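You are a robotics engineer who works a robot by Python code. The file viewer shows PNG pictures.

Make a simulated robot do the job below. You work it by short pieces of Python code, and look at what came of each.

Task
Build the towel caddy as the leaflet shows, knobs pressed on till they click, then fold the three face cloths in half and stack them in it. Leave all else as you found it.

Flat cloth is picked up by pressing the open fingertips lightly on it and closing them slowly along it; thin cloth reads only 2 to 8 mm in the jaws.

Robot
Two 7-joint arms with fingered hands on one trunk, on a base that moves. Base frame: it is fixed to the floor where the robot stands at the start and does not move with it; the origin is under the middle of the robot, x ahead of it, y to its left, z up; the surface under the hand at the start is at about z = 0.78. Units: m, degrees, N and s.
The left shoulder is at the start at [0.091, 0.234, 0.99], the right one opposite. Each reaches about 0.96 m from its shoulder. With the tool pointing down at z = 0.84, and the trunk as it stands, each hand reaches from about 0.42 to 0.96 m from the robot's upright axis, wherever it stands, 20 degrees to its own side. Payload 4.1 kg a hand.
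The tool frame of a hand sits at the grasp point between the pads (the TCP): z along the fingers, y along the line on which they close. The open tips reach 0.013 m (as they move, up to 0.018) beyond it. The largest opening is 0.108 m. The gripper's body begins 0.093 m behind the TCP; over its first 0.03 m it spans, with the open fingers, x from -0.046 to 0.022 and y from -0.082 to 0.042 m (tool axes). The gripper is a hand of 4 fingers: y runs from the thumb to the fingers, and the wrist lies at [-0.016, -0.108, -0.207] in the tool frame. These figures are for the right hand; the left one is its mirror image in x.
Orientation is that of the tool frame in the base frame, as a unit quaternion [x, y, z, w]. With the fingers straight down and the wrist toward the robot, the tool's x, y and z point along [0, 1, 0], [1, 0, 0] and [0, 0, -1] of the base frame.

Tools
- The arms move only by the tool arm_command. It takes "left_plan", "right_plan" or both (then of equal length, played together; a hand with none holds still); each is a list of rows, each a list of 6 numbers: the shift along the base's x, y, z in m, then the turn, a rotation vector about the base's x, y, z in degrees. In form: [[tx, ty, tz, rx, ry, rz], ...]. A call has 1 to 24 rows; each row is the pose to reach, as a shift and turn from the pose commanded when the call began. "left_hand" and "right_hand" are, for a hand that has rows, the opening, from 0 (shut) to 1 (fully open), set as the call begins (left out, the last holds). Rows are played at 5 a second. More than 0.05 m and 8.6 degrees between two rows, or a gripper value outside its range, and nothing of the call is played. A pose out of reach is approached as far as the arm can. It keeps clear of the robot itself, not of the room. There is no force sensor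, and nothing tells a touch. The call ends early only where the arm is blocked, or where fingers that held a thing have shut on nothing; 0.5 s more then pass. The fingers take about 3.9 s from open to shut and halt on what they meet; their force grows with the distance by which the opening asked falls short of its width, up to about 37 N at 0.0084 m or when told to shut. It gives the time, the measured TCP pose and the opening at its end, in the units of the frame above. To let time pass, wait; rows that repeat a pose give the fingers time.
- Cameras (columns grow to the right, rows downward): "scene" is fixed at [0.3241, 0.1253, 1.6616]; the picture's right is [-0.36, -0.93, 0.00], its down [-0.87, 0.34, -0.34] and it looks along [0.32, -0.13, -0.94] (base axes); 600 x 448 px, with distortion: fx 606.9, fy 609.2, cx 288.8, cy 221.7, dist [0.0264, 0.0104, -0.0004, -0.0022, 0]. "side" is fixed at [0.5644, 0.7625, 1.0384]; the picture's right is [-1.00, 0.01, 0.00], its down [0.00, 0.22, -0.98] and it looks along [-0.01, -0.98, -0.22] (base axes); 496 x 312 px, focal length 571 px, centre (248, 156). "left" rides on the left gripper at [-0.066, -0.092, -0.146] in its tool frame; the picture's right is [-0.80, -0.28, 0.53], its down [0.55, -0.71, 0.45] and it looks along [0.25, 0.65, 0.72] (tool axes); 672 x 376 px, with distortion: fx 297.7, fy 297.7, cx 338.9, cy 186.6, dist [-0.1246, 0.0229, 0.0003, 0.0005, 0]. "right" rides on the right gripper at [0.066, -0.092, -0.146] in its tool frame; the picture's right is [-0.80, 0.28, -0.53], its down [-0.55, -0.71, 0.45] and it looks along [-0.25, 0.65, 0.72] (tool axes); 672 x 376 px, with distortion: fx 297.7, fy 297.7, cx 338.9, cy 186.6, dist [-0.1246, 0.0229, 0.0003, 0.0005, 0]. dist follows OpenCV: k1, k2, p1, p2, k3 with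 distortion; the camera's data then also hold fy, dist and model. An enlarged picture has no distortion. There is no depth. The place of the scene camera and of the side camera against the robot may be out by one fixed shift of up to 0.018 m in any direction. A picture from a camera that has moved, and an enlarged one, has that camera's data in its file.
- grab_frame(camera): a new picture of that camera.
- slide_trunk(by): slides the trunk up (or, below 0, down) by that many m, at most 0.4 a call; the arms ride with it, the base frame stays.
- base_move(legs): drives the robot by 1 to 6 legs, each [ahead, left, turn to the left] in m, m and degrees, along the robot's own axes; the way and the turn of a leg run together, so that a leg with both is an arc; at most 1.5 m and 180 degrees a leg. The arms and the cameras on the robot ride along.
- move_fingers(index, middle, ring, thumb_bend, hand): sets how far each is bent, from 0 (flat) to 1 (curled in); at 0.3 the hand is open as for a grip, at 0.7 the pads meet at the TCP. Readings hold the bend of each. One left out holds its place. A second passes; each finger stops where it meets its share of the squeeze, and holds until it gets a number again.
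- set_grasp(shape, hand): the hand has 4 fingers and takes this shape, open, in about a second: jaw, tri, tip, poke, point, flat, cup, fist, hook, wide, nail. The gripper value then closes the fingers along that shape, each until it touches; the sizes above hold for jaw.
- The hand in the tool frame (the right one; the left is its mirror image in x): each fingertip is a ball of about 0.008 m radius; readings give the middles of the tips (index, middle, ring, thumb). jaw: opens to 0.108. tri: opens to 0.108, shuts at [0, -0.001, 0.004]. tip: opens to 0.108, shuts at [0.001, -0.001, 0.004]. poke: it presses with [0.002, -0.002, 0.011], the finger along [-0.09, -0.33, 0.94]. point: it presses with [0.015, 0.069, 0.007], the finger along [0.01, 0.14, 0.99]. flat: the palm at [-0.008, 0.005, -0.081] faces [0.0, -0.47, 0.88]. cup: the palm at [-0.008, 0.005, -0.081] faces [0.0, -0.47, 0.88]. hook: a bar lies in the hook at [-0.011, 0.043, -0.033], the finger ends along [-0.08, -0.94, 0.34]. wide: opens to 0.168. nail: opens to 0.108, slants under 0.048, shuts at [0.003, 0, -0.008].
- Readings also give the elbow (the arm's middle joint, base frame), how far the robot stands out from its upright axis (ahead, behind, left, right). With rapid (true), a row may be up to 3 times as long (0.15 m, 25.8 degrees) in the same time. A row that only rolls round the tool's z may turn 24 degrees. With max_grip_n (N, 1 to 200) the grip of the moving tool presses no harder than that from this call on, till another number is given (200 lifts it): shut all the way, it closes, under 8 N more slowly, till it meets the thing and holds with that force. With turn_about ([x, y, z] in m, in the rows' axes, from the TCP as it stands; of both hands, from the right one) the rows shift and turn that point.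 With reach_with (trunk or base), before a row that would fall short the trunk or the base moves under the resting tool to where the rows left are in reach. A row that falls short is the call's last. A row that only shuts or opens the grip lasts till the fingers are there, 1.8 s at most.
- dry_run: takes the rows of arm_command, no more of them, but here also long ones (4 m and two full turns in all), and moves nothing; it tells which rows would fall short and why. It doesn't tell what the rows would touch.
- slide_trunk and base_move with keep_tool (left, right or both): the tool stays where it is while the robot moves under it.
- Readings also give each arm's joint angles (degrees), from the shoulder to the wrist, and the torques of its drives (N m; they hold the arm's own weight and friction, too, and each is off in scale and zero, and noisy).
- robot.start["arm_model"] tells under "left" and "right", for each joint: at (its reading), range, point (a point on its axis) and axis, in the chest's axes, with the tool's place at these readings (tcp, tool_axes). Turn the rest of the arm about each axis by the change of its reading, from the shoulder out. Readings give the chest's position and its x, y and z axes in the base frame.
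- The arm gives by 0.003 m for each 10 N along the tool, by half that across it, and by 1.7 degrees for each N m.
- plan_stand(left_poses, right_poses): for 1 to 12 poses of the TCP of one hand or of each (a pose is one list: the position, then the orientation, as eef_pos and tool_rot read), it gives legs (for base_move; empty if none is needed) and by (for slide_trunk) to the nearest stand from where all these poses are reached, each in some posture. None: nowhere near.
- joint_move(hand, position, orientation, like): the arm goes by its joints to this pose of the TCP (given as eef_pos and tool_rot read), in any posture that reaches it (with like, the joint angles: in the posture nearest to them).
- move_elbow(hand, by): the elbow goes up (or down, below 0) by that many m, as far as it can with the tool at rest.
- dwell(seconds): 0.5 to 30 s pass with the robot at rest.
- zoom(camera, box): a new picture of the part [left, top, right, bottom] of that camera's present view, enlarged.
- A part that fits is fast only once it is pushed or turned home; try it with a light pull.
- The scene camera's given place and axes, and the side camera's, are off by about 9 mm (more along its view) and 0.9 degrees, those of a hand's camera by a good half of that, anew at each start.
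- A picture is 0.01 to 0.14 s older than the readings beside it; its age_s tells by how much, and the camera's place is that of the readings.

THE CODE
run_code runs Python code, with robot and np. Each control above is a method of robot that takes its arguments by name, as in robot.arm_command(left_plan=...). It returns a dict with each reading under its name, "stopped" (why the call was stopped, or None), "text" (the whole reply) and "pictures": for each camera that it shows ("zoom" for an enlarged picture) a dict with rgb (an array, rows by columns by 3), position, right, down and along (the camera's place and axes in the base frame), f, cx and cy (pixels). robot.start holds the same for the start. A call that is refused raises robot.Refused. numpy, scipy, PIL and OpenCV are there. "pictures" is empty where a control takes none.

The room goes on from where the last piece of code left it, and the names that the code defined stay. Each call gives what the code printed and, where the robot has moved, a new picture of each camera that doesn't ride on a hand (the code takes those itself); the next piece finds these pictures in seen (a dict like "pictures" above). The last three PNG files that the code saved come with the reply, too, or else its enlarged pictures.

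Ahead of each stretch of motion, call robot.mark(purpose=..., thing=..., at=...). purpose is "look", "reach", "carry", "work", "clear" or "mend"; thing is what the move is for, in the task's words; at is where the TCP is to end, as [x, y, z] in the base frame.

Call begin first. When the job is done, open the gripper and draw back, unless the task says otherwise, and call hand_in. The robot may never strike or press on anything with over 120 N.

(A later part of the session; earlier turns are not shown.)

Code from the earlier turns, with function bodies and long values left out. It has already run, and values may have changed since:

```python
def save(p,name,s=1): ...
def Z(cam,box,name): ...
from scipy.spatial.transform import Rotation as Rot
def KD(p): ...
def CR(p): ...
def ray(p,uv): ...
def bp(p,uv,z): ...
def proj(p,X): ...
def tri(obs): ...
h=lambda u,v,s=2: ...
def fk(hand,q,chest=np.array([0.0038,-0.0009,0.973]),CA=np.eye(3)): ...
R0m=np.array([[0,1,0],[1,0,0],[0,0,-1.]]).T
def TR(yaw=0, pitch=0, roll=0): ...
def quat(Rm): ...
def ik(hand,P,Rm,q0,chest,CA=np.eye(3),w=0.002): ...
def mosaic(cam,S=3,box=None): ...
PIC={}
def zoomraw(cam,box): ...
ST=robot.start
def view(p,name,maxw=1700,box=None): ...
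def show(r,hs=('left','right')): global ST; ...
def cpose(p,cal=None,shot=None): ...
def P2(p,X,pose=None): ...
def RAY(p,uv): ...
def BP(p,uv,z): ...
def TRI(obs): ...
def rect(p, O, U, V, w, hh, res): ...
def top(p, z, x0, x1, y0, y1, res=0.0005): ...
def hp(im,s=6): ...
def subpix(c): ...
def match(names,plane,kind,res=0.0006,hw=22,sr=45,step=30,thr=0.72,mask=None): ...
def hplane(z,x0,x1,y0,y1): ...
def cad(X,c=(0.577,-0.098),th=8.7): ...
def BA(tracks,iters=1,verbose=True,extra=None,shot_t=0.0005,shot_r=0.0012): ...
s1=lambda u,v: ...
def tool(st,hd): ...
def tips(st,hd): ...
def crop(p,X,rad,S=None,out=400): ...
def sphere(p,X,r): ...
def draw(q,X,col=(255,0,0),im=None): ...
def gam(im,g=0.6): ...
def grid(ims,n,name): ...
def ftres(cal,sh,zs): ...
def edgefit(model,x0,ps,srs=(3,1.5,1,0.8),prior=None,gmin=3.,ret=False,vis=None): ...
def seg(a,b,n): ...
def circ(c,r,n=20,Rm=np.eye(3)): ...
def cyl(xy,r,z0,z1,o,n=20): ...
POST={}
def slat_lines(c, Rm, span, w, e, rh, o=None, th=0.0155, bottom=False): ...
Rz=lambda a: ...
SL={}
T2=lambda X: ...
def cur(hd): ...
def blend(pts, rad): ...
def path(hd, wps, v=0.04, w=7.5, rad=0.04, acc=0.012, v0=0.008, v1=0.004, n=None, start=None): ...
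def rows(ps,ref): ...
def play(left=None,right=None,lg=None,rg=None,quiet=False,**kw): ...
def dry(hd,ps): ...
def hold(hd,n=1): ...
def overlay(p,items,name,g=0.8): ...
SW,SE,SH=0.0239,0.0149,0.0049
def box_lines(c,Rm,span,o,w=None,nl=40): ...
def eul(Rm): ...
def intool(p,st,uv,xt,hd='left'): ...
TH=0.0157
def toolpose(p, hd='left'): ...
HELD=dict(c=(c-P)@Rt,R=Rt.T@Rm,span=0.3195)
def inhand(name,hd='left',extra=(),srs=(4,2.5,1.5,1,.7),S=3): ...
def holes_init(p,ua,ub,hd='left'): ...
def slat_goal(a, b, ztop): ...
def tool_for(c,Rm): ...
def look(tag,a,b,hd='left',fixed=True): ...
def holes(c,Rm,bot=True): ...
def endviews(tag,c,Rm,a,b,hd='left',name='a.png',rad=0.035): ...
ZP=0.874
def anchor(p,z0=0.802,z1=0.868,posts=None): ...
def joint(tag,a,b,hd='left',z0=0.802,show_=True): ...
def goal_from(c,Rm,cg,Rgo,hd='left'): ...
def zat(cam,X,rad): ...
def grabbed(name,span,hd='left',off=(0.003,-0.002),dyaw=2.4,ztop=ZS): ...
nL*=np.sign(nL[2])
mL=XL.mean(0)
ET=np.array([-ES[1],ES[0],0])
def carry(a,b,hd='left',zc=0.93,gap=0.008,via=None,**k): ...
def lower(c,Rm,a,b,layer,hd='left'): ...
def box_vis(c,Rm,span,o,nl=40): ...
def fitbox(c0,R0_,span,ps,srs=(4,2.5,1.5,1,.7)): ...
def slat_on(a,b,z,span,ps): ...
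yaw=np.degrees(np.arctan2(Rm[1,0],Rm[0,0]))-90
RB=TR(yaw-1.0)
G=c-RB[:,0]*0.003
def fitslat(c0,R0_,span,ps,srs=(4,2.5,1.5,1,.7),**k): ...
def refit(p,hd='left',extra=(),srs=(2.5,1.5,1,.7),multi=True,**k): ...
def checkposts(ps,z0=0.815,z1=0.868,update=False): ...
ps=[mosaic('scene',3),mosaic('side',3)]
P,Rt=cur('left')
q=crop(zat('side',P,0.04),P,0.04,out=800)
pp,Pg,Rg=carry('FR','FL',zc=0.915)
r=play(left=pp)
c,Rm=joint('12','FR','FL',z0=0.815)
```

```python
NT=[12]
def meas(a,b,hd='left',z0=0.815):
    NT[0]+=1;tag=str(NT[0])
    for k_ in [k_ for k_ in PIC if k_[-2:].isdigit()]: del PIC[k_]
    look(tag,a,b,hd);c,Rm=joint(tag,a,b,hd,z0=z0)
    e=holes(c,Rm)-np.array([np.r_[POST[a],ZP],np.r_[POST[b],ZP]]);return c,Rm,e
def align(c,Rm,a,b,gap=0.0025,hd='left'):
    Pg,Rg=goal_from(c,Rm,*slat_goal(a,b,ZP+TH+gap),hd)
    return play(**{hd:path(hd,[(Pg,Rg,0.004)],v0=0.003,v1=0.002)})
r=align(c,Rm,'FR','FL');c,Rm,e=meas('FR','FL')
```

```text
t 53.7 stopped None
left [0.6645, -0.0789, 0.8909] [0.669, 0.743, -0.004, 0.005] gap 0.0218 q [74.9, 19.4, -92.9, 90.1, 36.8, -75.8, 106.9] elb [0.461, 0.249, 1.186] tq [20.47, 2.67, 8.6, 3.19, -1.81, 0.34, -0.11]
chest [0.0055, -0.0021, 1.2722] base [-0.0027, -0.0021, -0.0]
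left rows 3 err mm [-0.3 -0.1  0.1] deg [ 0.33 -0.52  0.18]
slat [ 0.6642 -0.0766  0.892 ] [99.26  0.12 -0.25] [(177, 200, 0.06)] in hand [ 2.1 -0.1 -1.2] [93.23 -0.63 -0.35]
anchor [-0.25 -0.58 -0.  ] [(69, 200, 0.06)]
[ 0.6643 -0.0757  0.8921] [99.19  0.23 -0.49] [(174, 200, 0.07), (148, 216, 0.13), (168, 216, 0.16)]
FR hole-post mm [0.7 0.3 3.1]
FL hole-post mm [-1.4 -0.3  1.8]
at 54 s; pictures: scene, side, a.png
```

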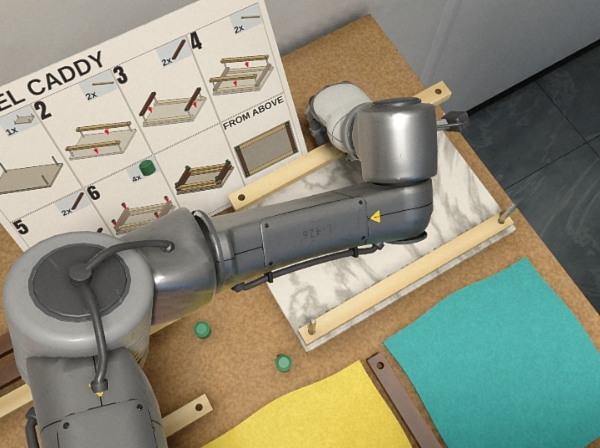

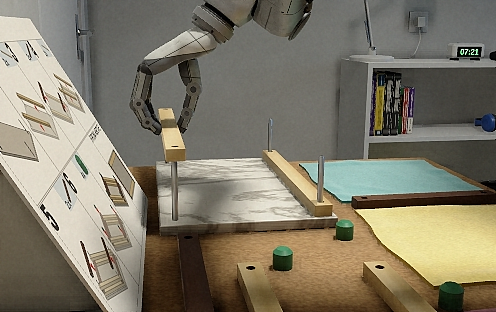

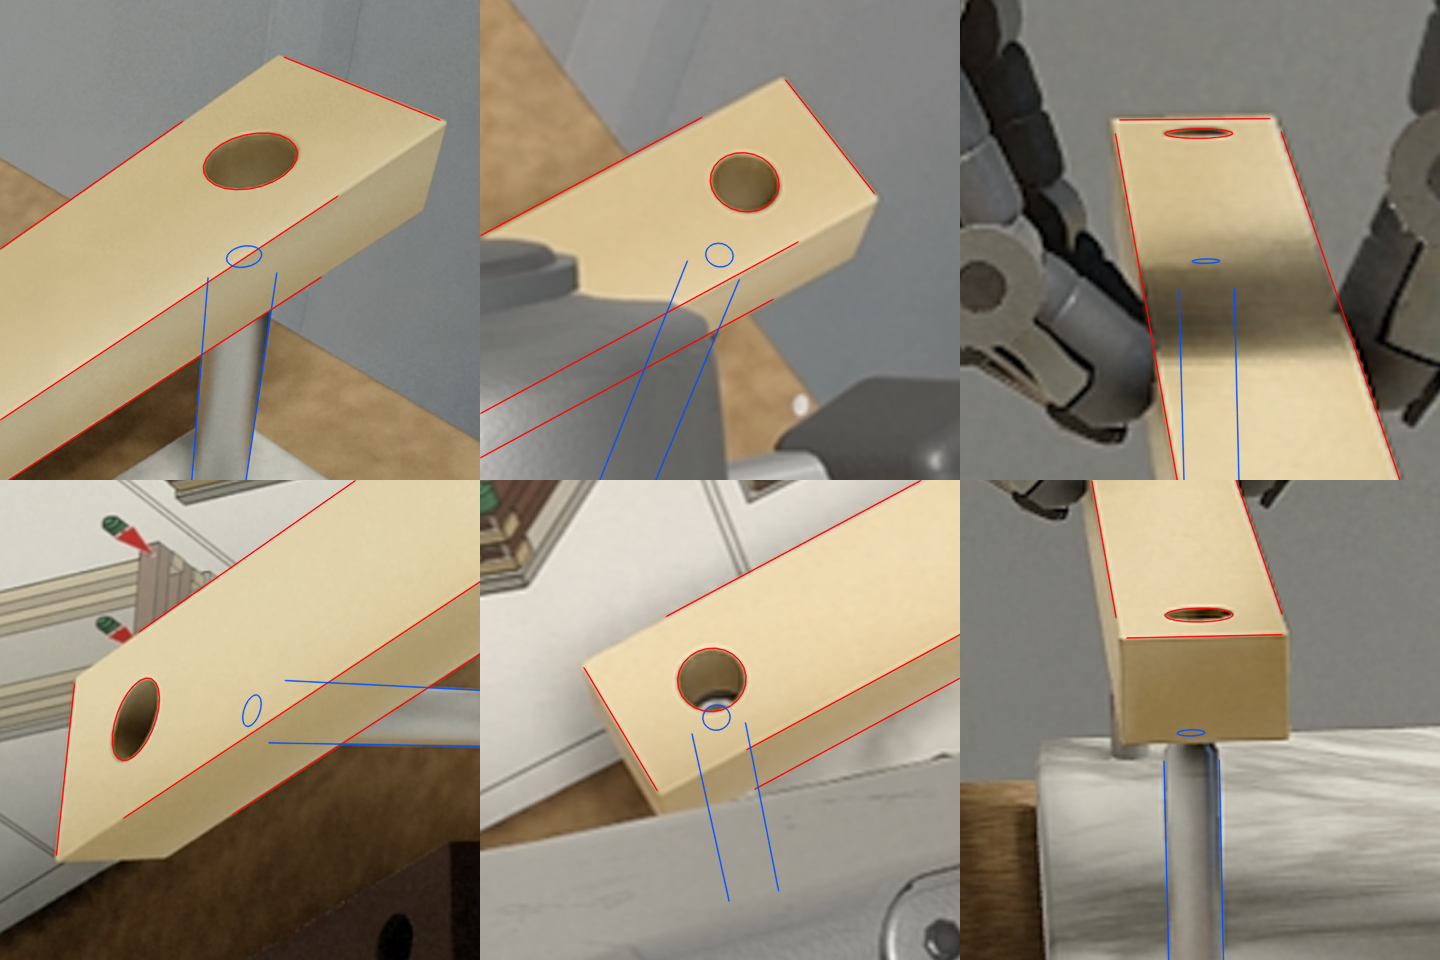

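```python
def engage(c,Rm,a,b,hd='left',depth=0.006,gain=0.7):
    cg,Rgo=slat_goal(a,b,ZP+TH+0.0012);rv=Rot.from_matrix(Rgo@Rm.T).as_rotvec()
    Pg,Rg=goal_from(c,Rm,cg,Rot.from_rotvec(rv*gain).as_matrix()@Rm,hd)
    return play(**{hd:path(hd,[(Pg,Rg,0.0015),(Pg-[0,0,depth+0.0012],Rg,0.0025)],rad=0.0005,v0=0.0015,v1=0.002)})
r=engage(c,Rm,'FR','FL');print(r['left_fingertips']);c,Rm,e=meas('FR','FL')
```

```text
t 55.2 stopped None
left [0.6653, -0.0789, 0.8823] [0.668, 0.744, -0.006, 0.0] gap 0.0218 q [74.3, 18.8, -93.1, 88.8, 36.9, -75.2, 106.3] elb [0.46, 0.246, 1.181] tq [20.65, 2.11, 8.43, 2.86, -1.74, 0.23, -0.12]
chest [0.0055, -0.0021, 1.2722] base [-0.0027, -0.0021, -0.0]
left rows 5 err mm [ 0.3  0.  -0.2] deg [0.11 0.21 0.43]
[[-0.009, 0.0176, 0.004], [0.0094, 0.0183, 0.0046], [0.028, 0.0174, -0.0005], [-0.0002, -0.0173, 0.0029]]
slat [ 0.6649 -0.0768  0.8833] [98.67  0.13  0.58] [(178, 200, 0.06)] in hand [ 1.9 -0.1 -1.2] [92.63 -0.31  0.01]
anchor [-0.29 -0.63  0.  ] [(56, 200, 0.05)]
[ 0.6651 -0.0758  0.8835] [98.59  0.24  0.49] [(177, 200, 0.08), (148, 216, 0.16), (139, 216, 0.17)]
FR hole-post mm [-0.4 -0.2 -5.5]
FL hole-post mm [ 0.8 -0.2 -6.9]
at 55 s; pictures: scene, side, a.png
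```

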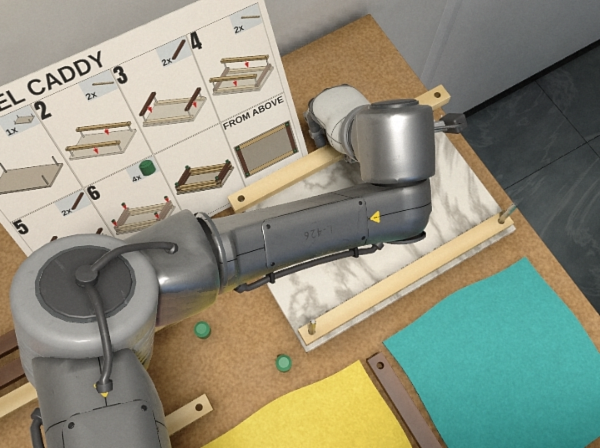

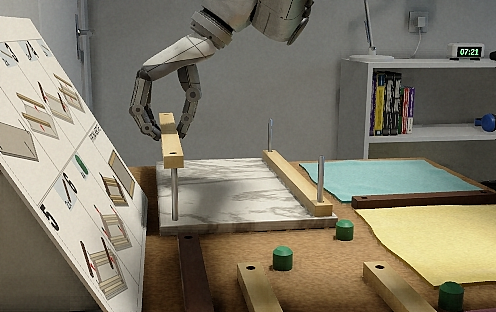

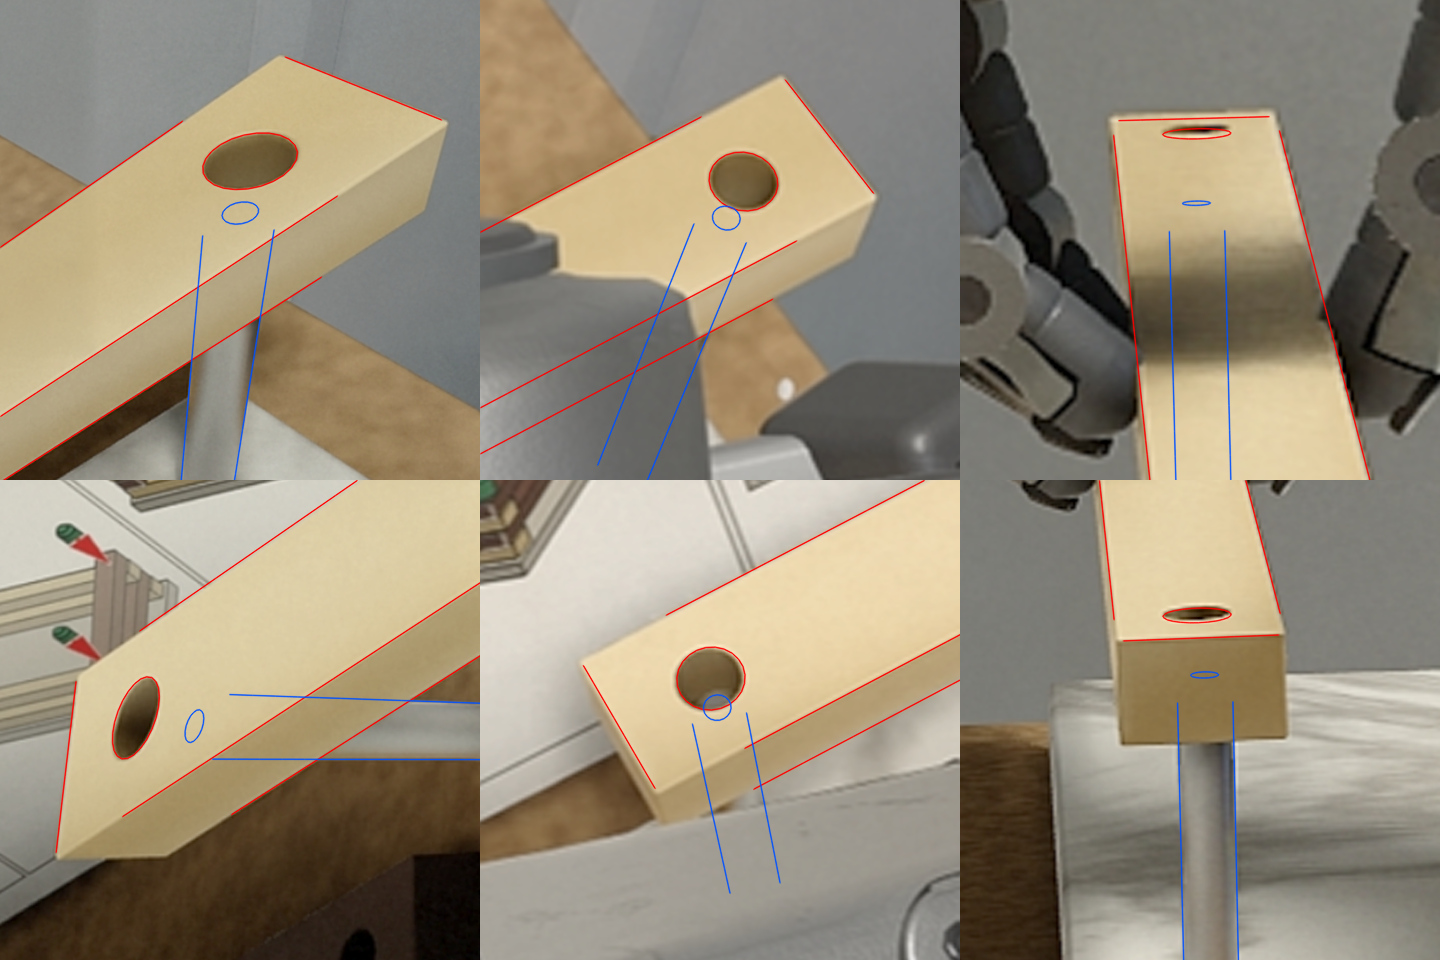

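```python
ZPL=0.796;TH=0.0156
def slide(c,Rm,a,b,layer,hd='left'):
    cg,Rgo=slat_goal(a,b,ZPL+TH*layer);rv=Rot.from_matrix(Rgo@Rm.T).as_rotvec()
    Pg,Rg=goal_from(c,Rm,cg,Rot.from_rotvec(rv*0.5).as_matrix()@Rm,hd)
    r=play(**{hd:path(hd,[(Pg,Rg,0.009)],v0=0.003,v1=0.002,acc=0.003)});print(r[hd+'_fingertips']);return r
r=slide(c,Rm,'FR','FL',1);c,Rm,e=meas('FR','FL')
```

```text
t 57.7 stopped None
left [0.6647, -0.0782, 0.811] [0.668, 0.744, -0.006, 0.0] gap 0.0211 q [68.9, 14.8, -96.7, 80.1, 31.9, -69.5, 107.2] elb [0.445, 0.232, 1.138] tq [19.61, 1.62, 7.3, 3.61, -1.48, 0.07, -0.11]
chest [0.0054, -0.0023, 1.2728] base [-0.0027, -0.0021, -0.0]
left rows 10 err mm [-0.3  0.6  0.6] deg [-0.16  0.22 -0.11]
[[-0.009, 0.0176, 0.004], [0.0107, 0.0177, 0.0043], [0.0282, 0.0163, 0.0008], [0.0003, -0.0179, 0.0032]]
slat [ 0.6636 -0.0758  0.8121] [98.83  0.03  0.47] [(157, 200, 0.06)] in hand [ 2.2 -0.7 -1.1] [92.8  -0.34 -0.1 ]
anchor [-0.39 -0.54 -0.  ] [(80, 200, 0.03)]
[ 0.6641 -0.0752  0.8121] [98.82  0.01  0.03] [(141, 200, 0.09), (128, 216, 0.1), (136, 216, 0.2)]
FR hole-post mm [ -0.7   0.6 -77.5]
FL hole-post mm [ -0.7   0.4 -77.5]
at 58 s; pictures: scene, side, a.png
```

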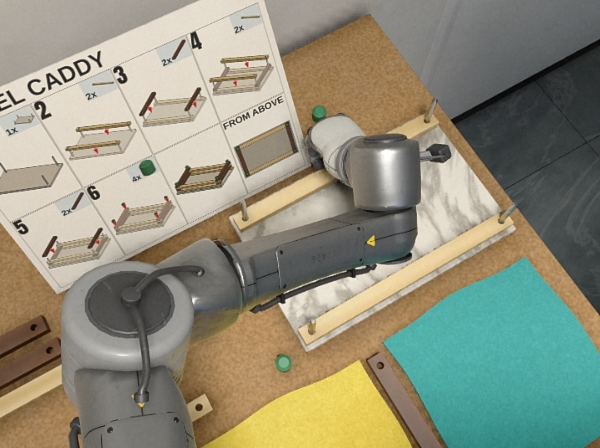

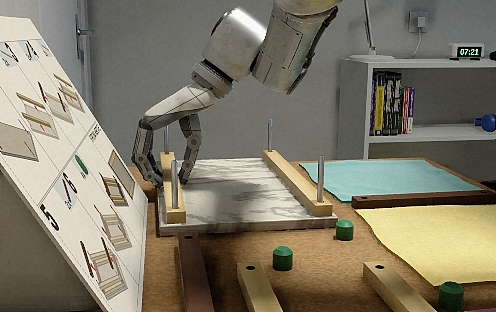

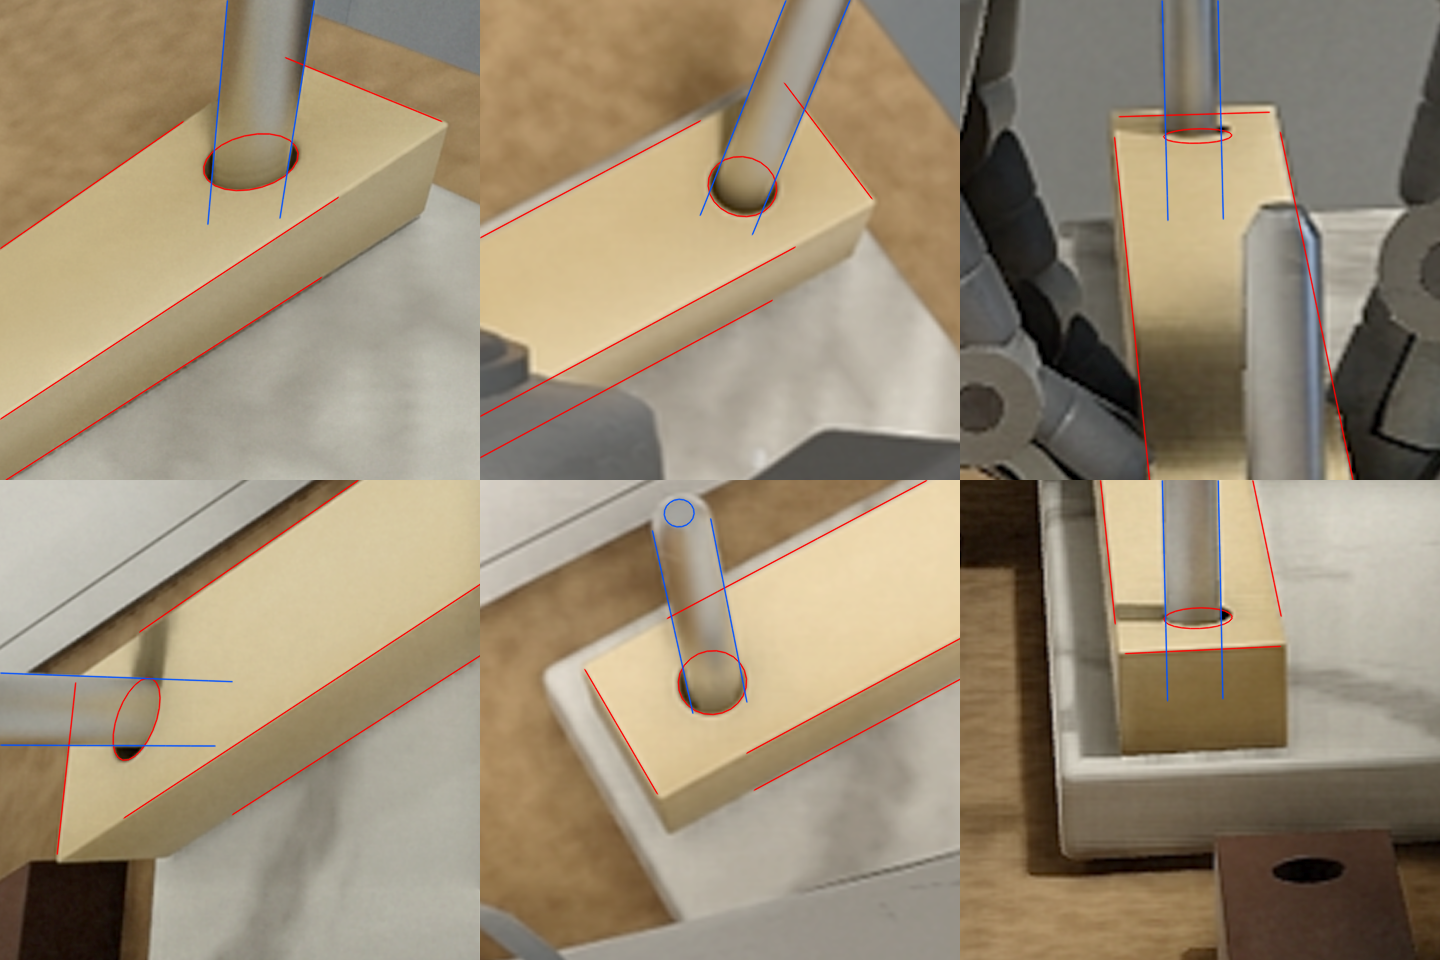

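```python
def release(thing,hd='left',gap=0.031):
    P,Rc=cur(hd);robot.mark(purpose='clear',thing=thing,at=[P[0],P[1],0.925])
    return play(**{hd:hold(hd,1),hd[0]+'g':gap/0.108},quiet=True)
release('second long slat')
s=SL['S2'];RB=TR(np.degrees(s['an'])-90);GB=s['c']-RB[:,0]*0.003+RB[:,1]*0.004
P,Rc=cur('left')
robot.mark(purpose='reach',thing='first short slat',at=[GB[0],GB[1],0.795])
pp=path('left',[(P+[-0.004,0,0.12],None),((0.60,0.16,0.93),RB),((GB[0],GB[1],0.90),RB),((GB[0],GB[1],0.815),RB)],rad=0.05,v1=0.003)
r=play(left=pp);print(r['left_fingertips'])
p=PIC['leftH']=mosaic('left',3)
its=[l for n_,s in SL.items() if n_ not in 'BC' for l in slat_lines(s['c'],Rz(s['an']),s['span'],SW,SE,SH)]
overlay(p,its+[sphere(p,t,0.008) for t in tips(ST,'left')],'a.png')
for nm in('S2','S3'):
    s=SL[nm];c,Rm,info,_=fitbox(s['c'],Rz(s['an']),s['span'],[p],srs=(2,1.5,1,.7));print(nm,c,eul(Rm),info,'thumb',((tips(ST,'left')[3]-c)@Rm*1000).round(1))
```

```text
t 64.3 stopped None
left [0.5904, 0.5007, 0.8142] [0.653, 0.758, 0.001, 0.001] gap 0.0326 q [45.0, 80.0, -92.0, 97.3, 12.6, -26.3, 97.6] elb [0.228, 0.592, 1.235] tq [13.59, 10.51, 7.29, 1.73, -0.59, 0.31, -0.09]
chest [0.0043, 0.0007, 1.27] base [-0.0027, -0.0021, -0.0]
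left rows 22 err mm [ 0.3  0.3 -0.8] deg [ 0.01 -0.16 -0.07]
[[-0.0087, 0.0226, 0.0045], [0.0087, 0.0224, 0.0033], [0.0286, 0.024, 0.0011], [0.0014, -0.0222, 0.0026]]
S2 [0.585  0.5028 0.7955] [98.92 -0.38  0.14] [(163, 200, 0.05)] thumb [-1.3 17.3 16. ]
S3 [0.5465 0.4898 0.7956] [98.84 -0.42  0.5 ] [(171, 200, 0.05)] thumb [  5.7 -22.7  16.1]
at 64 s; pictures: scene, side, a.png
```

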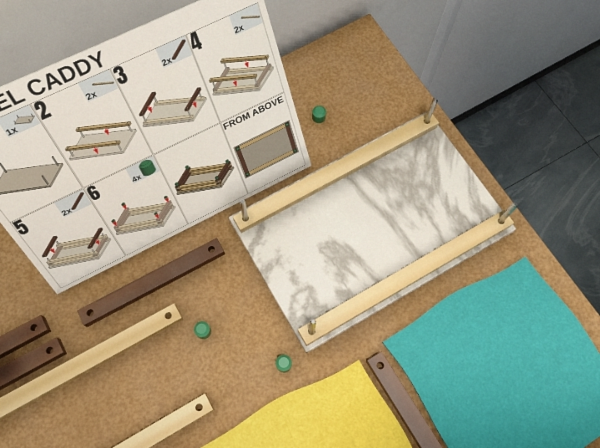

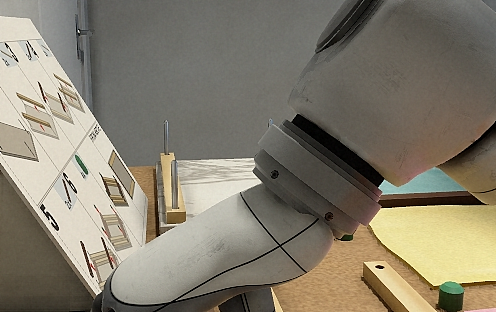

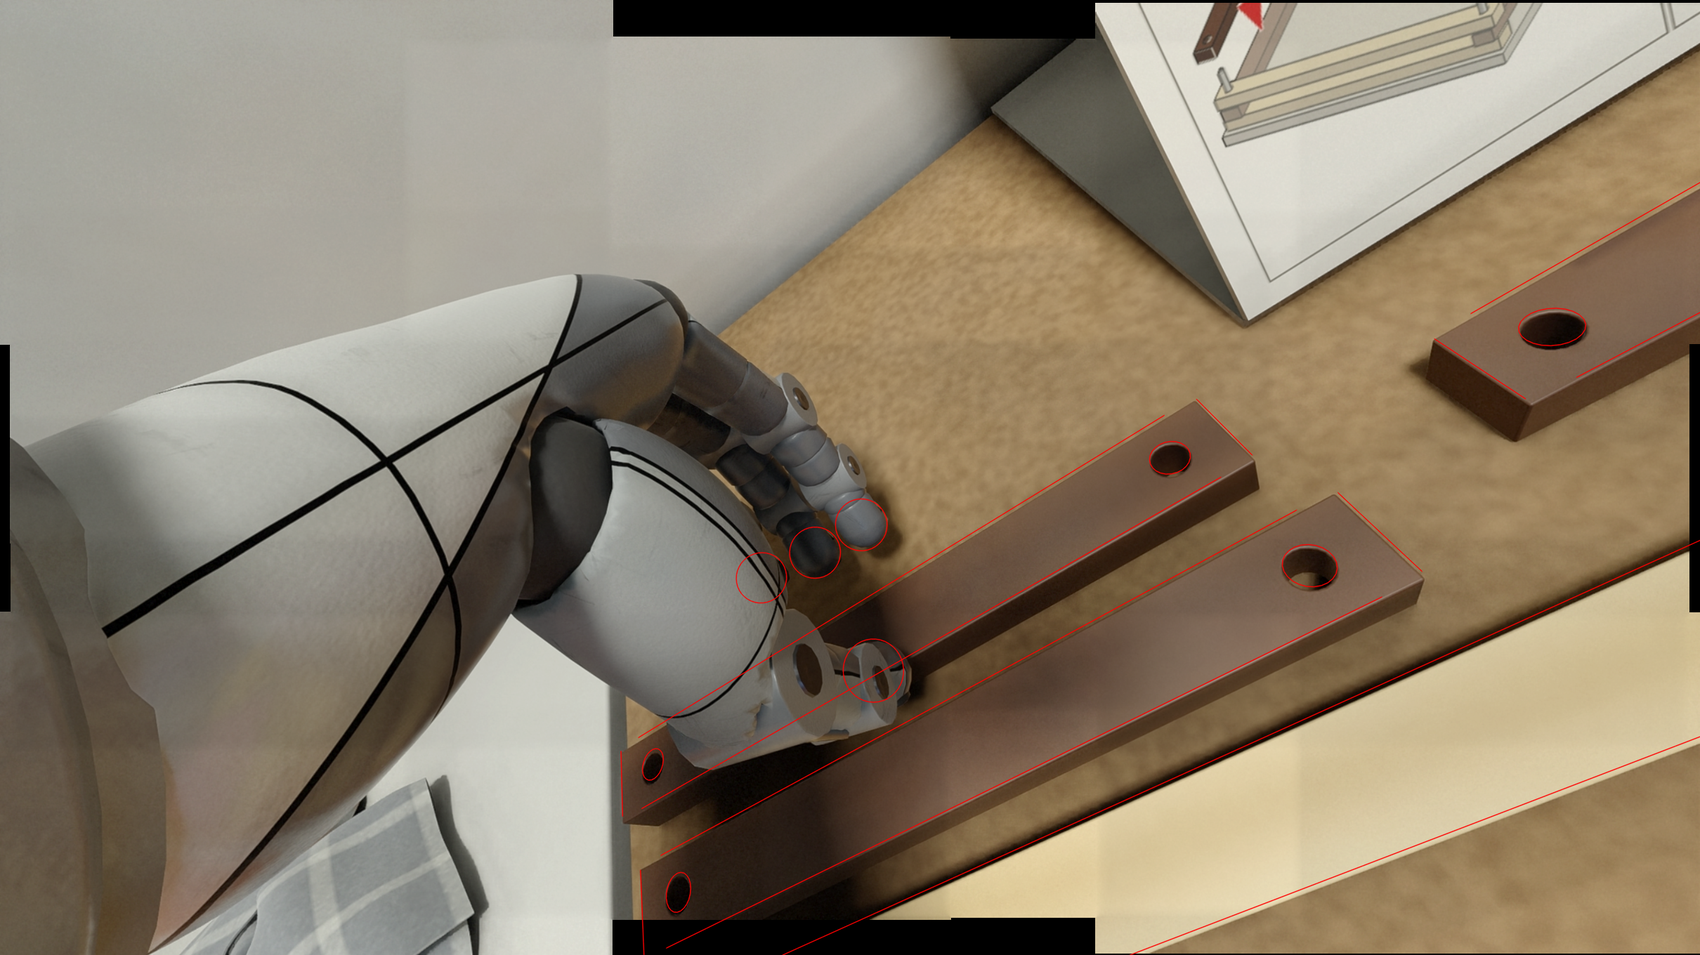

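```python
P,Rc=cur('left');ey=RB[:,1];w=lambda d,z:np.r_[(P+ey*d)[:2],z]
r=play(left=path('left',[(w(0,0.8033),RB,0.008),(w(0.0068,0.8028),RB,0.004),(w(0.0036,0.7950),RB,0.004)],rad=0.0005,v0=0.004,v1=0.002));print(r['left_fingertips'])
def grip(hd='left',gap=0.0185,n=25):
    r=play(**{hd:hold(hd,1),hd[0]+'g':gap/0.108},max_grip_n=n,quiet=True);print('gap',r[hd+'_finger_gap'],r[hd+'_fingertips'],r['stopped']);return r
grip()
c,Rm=grabbed('leftG',0.1895,dyaw=2.5,off=(0.003,-0.002),ztop=0.7956)
```

```text
t 65.8 stopped None
left [0.5939, 0.5016, 0.7959] [0.653, 0.758, 0.001, 0.001] gap 0.0297 q [43.1, 77.7, -90.8, 94.1, 11.3, -25.4, 98.0] elb [0.232, 0.588, 1.219] tq [12.75, 10.71, 7.24, 1.09, -0.69, 0.41, -0.05]
chest [0.0042, 0.0007, 1.27] base [-0.0027, -0.0021, -0.0]
left rows 6 err mm [-0.1  0.4  0.9] deg [ 0.01 -0.16 -0.07]
[[-0.0087, 0.0226, 0.0045], [0.0087, 0.0224, 0.0033], [0.0286, 0.024, 0.0011], [0.0008, -0.0238, 0.004]]
gap 0.0219 [[-0.0071, 0.0179, 0.0037], [0.0105, 0.0179, 0.0031], [0.0287, 0.0177, -0.0001], [0.0008, -0.016, 0.0017]] None
slat [0.5941 0.5039 0.7961] [102.69  -0.61   0.7 ] [(161, 200, 0.05)] in hand [ 2.2  0.8 -0.4] [94.21 -0.7   0.91]
tips in slat frame [[-10.8, -16.5, -3.7], [6.8, -17.7, -3.3], [25.0, -18.8, -0.3], [-0.4, 16.8, -2.4]]
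at 67 s; pictures: scene, side, a.png
```

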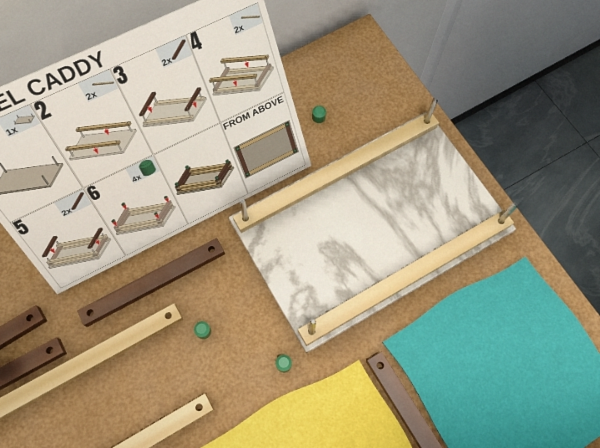

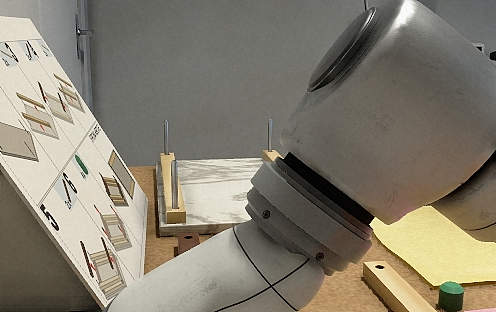

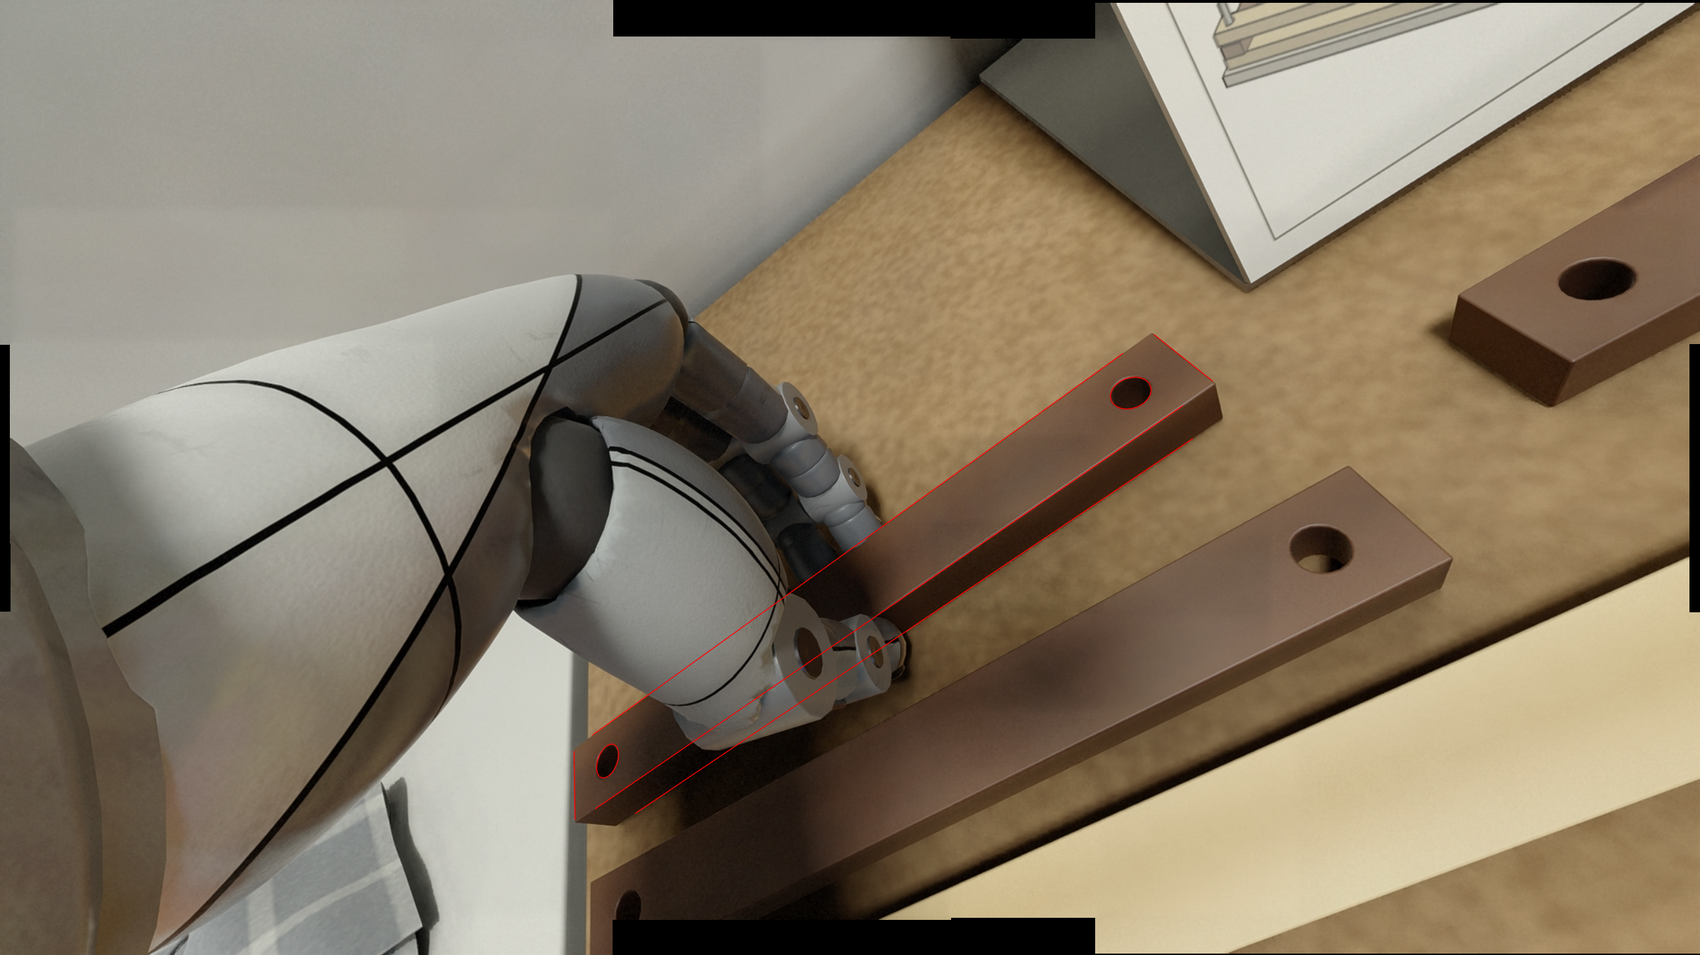

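```python
pp,Pg,Rg=carry('NR','FR',gap=0.006);print(len(pp),Pg)
def clear_ok(pp):
    m=1
    for p_,r_ in pp:
        c_=p_+r_@HELD['c'];Rm_=r_@HELD['R'];hl=HELD['span']/2+SE
        X=np.array([c_+Rm_@[a*hl,b*.012,-TH] for a in(-1,0,1) for b in(-1,1)]+[p_+r_@v for v in([.035,.05,0],[-.02,.05,0],[.05,.06,-.09],[-.025,.06,-.09])])
        k_=(X@ET<0.285)&(X@ET>-0.165)
        if k_.any(): m=min(m,((X[k_]-mL)@nL).min())
    print('least leaflet distance',round(m,3));return m
clear_ok(pp)
t=robot.dry_run(left_plan=rows([pp[i] for i in np.linspace(0,len(pp)-1,20).round().astype(int)],cur('left')))['text'];print(t)
if t.startswith('every row'):
    robot.mark(purpose='carry',thing='first short slat',at=[Pg[0],Pg[1],0.827])
    r=play(left=pp);c,Rm,e=meas('NR','FR')
```

```text
29 [ 0.5933 -0.2475  0.8952]
least leaflet distance 0.058
every row is in reach
left fingertips at the last pose, as now bent (base frame): [[0.587, -0.267, 0.891], [0.605, -0.265, 0.892], [0.622, -0.263, 0.895], [0.592, -0.232, 0.892]]
t 76.1 stopped None
left [0.5932, -0.248, 0.8946] [0.999, 0.039, -0.003, 0.006] gap 0.0219 q [77.4, 7.7, -84.0, 73.4, 82.4, -39.3, -6.2] elb [0.455, 0.168, 1.188] tq [20.24, 1.48, 8.53, 2.8, -0.81, 1.39, -0.15]
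chest [0.0054, -0.0026, 1.274] base [-0.0027, -0.0021, -0.0]
left rows 29 err mm [-0.1 -0.5 -0.6] deg [ 0.31 -0.24 -0.06]
slat [ 0.5944 -0.2477  0.8943] [ 6.2   0.54 -0.19] [(161, 200, 0.06)] in hand [ 2.  -0.2  0.3] [91.67 -0.08  0.54]
anchor [-1.22  0.26 -0.  ] [(71, 200, 0.04)]
[ 0.5958 -0.2479  0.8944] [ 6.07  0.71 -0.21] [(161, 200, 0.11), (83, 216, 0.23), (136, 200, 0.2)]
NR hole-post mm [-0.5  4.6  5.9]
FR hole-post mm [ 0.5 -4.2  3.6]
at 76 s; pictures: scene, side, a.png
```

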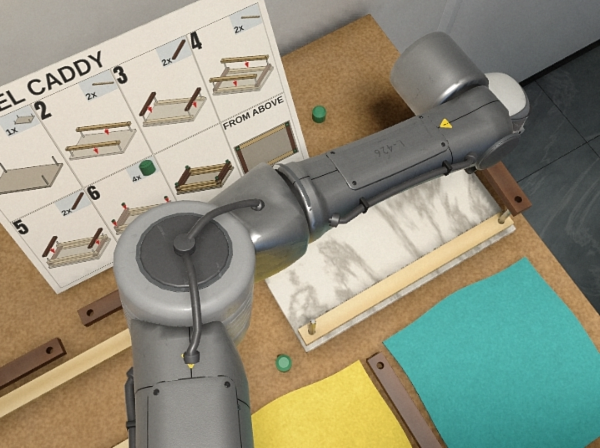

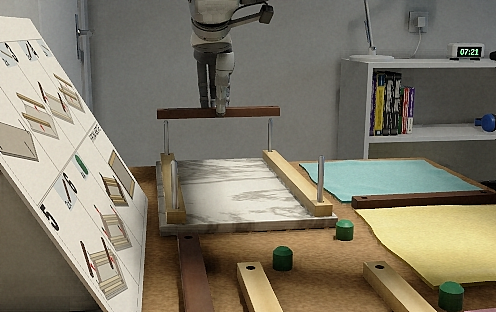

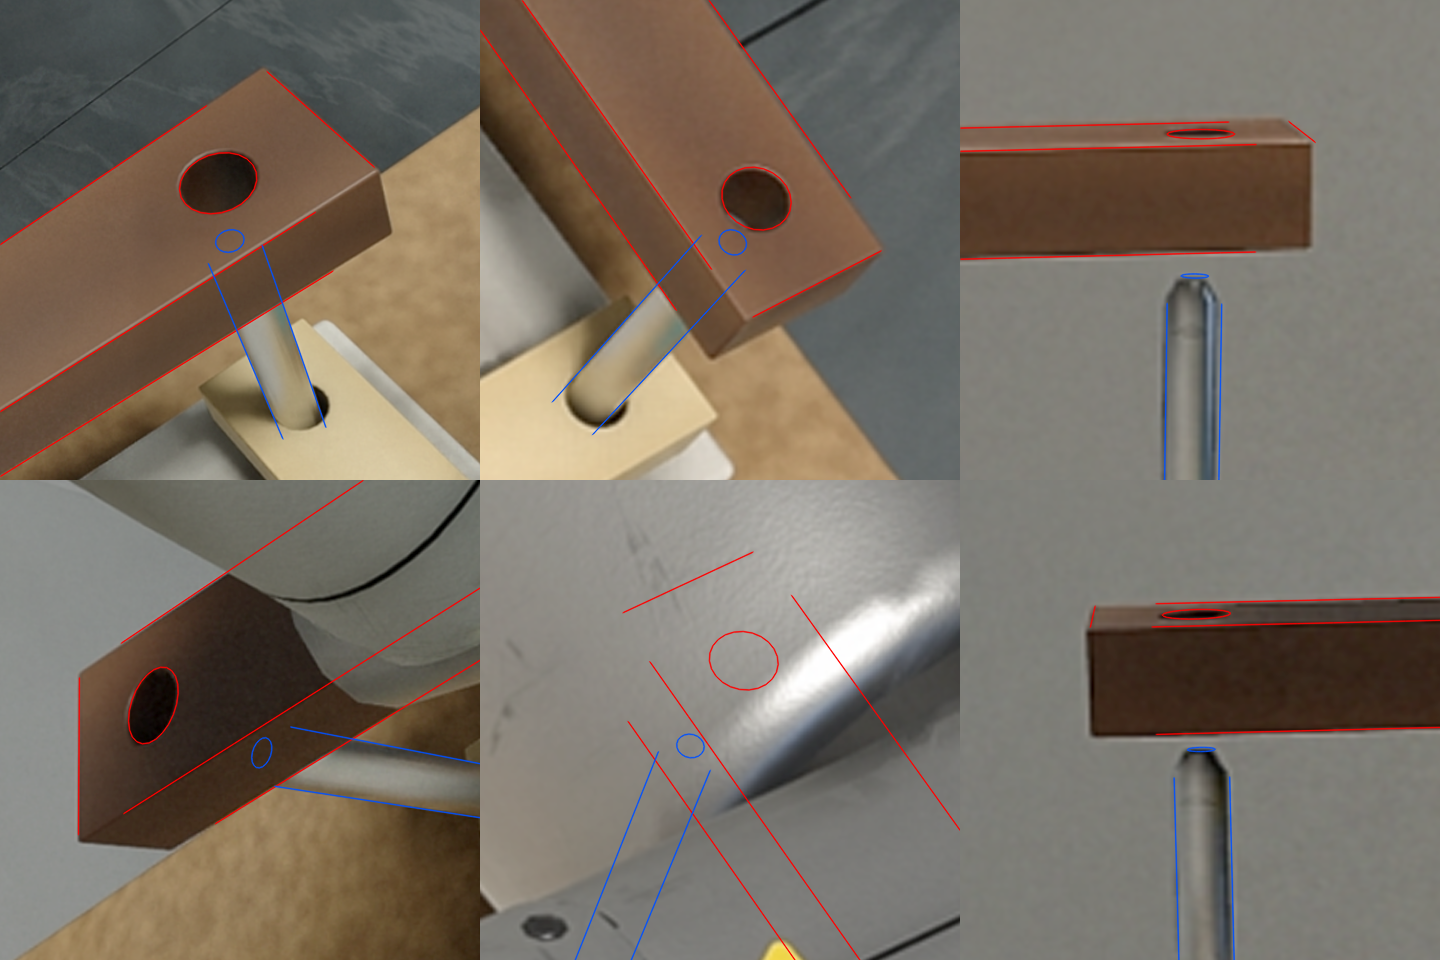

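```python
def insert(c,Rm,e,a,b,layer,hd='left',z0=0.815):
    for it in range(3):
        if np.linalg.norm(e[:,:2],axis=1).max()<0.0016 and e[:,2].max()<0.009: break
        align(c,Rm,a,b,hd=hd);c,Rm,e=meas(a,b,hd,z0)
    else:
        if np.linalg.norm(e[:,:2],axis=1).max()>=0.0016: print('NOT ALIGNED');return c,Rm,e,False
    h0=HELD['c'].copy();R_=HELD['R'].copy()
    engage(c,Rm,a,b,hd);c,Rm,e=meas(a,b,hd,z0)
    if e[:,2].max()>-0.0035 or np.linalg.norm(e[:,:2],axis=1).max()>0.0018 or np.linalg.norm(HELD['c']-h0)>0.002: print('NOT ENGAGED');return c,Rm,e,False
    slide(c,Rm,a,b,layer,hd);c,Rm,e=meas(a,b,hd,z0)
    return c,Rm,e,True
c,Rm,e,ok=insert(c,Rm,e,'NR','FR',2);print(ok)
```

```text
t 77.4 stopped None
left [0.5927, -0.2486, 0.8927] [0.998, 0.061, 0.0, 0.002] gap 0.0204 q [77.4, 7.8, -85.2, 74.5, 78.2, -38.7, -0.3] elb [0.455, 0.168, 1.188] tq [20.79, 2.03, 8.34, 3.76, -0.98, 1.48, -0.07]
chest [0.0053, -0.0029, 1.274] base [-0.0027, -0.0021, -0.0]
left rows 4 err mm [-0.3 -0.2  0.4] deg [ 0.17  0.37 -0.15]
slat [ 0.5938 -0.2481  0.8922] [ 8.97 -0.57  0.41] [(165, 200, 0.07)] in hand [ 1.9 -0.4  0.4] [91.99 -0.73  0.71]
anchor [-1.39  0.15 -0.  ] [(60, 200, 0.04)]
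[ 0.5954 -0.2481  0.8923] [ 8.86 -0.47  0.21] [(166, 200, 0.11), (83, 216, 0.18), (124, 216, 0.26)]
NR hole-post mm [ 0.  -0.2  1.9]
FR hole-post mm [-0.2  0.2  3.4]
t 78.9 stopped None
left [0.5934, -0.2485, 0.884] [0.998, 0.06, -0.002, 0.005] gap 0.0205 q [76.5, 7.4, -85.2, 73.4, 78.7, -38.1, -1.7] elb [0.453, 0.167, 1.181] tq [21.0, 2.14, 8.23, 3.37, -1.09, 1.48, -0.07]
chest [0.0053, -0.0028, 1.274] base [-0.0027, -0.0021, -0.0]
left rows 5 err mm [ 0.5  0.1 -0.1] deg [-0.16 -0.09 -0.03]
slat [ 0.5948 -0.2479  0.8836] [ 9.3  -0.31  0.11] [(168, 200, 0.06)] in hand [ 2.1 -0.5  0.4] [92.37 -0.8   0.78]
anchor [-1.27  0.21 -0.  ] [(52, 200, 0.09)]
[ 0.5963 -0.2481  0.8835] [ 9.23 -0.23 -0.3 ] [(165, 200, 0.14), (55, 216, 0.39), (152, 216, 0.18)]
NR hole-post mm [ 1.  -0.8 -6.5]
FR hole-post mm [ 0.7  0.8 -5.8]
t 81.1 stopped None
left [0.5923, -0.2484, 0.8275] [0.998, 0.061, -0.002, 0.005] gap 0.021 q [72.4, 3.7, -87.4, 66.4, 79.2, -34.7, -6.7] elb [0.439, 0.152, 1.149] tq [19.79, 0.96, 7.42, 4.06, -0.9, 1.29, -0.04]
chest [0.0053, -0.0027, 1.2736] base [-0.0027, -0.0021, -0.0]
left rows 8 err mm [-0.3  0.1 -0.2] deg [-0.13 -0.14  0.36]
[[-0.0096, 0.0183, 0.0037], [0.009, 0.0179, 0.0038], [0.0265, 0.0166, 0.0009], [0.0, -0.018, 0.0025]]
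slat [ 0.594  -0.2474  0.828 ] [8.85 0.37 0.15] [(154, 200, 0.08)] in hand [ 2.6 -0.7 -0.7] [91.92 -0.09  0.85]
anchor [-1.43  0.42 -0.  ] [(79, 200, 0.04)]
[ 0.5951 -0.2482  0.8274] [ 9.11 -0.16  0.01] [(142, 200, 0.14), (73, 216, 0.19), (144, 216, 0.22)]
NR hole-post mm [ -0.3  -0.6 -62.4]
FR hole-post mm [ -0.5   0.5 -61.9]
True
at 81 s; pictures: scene, side, a.png
```

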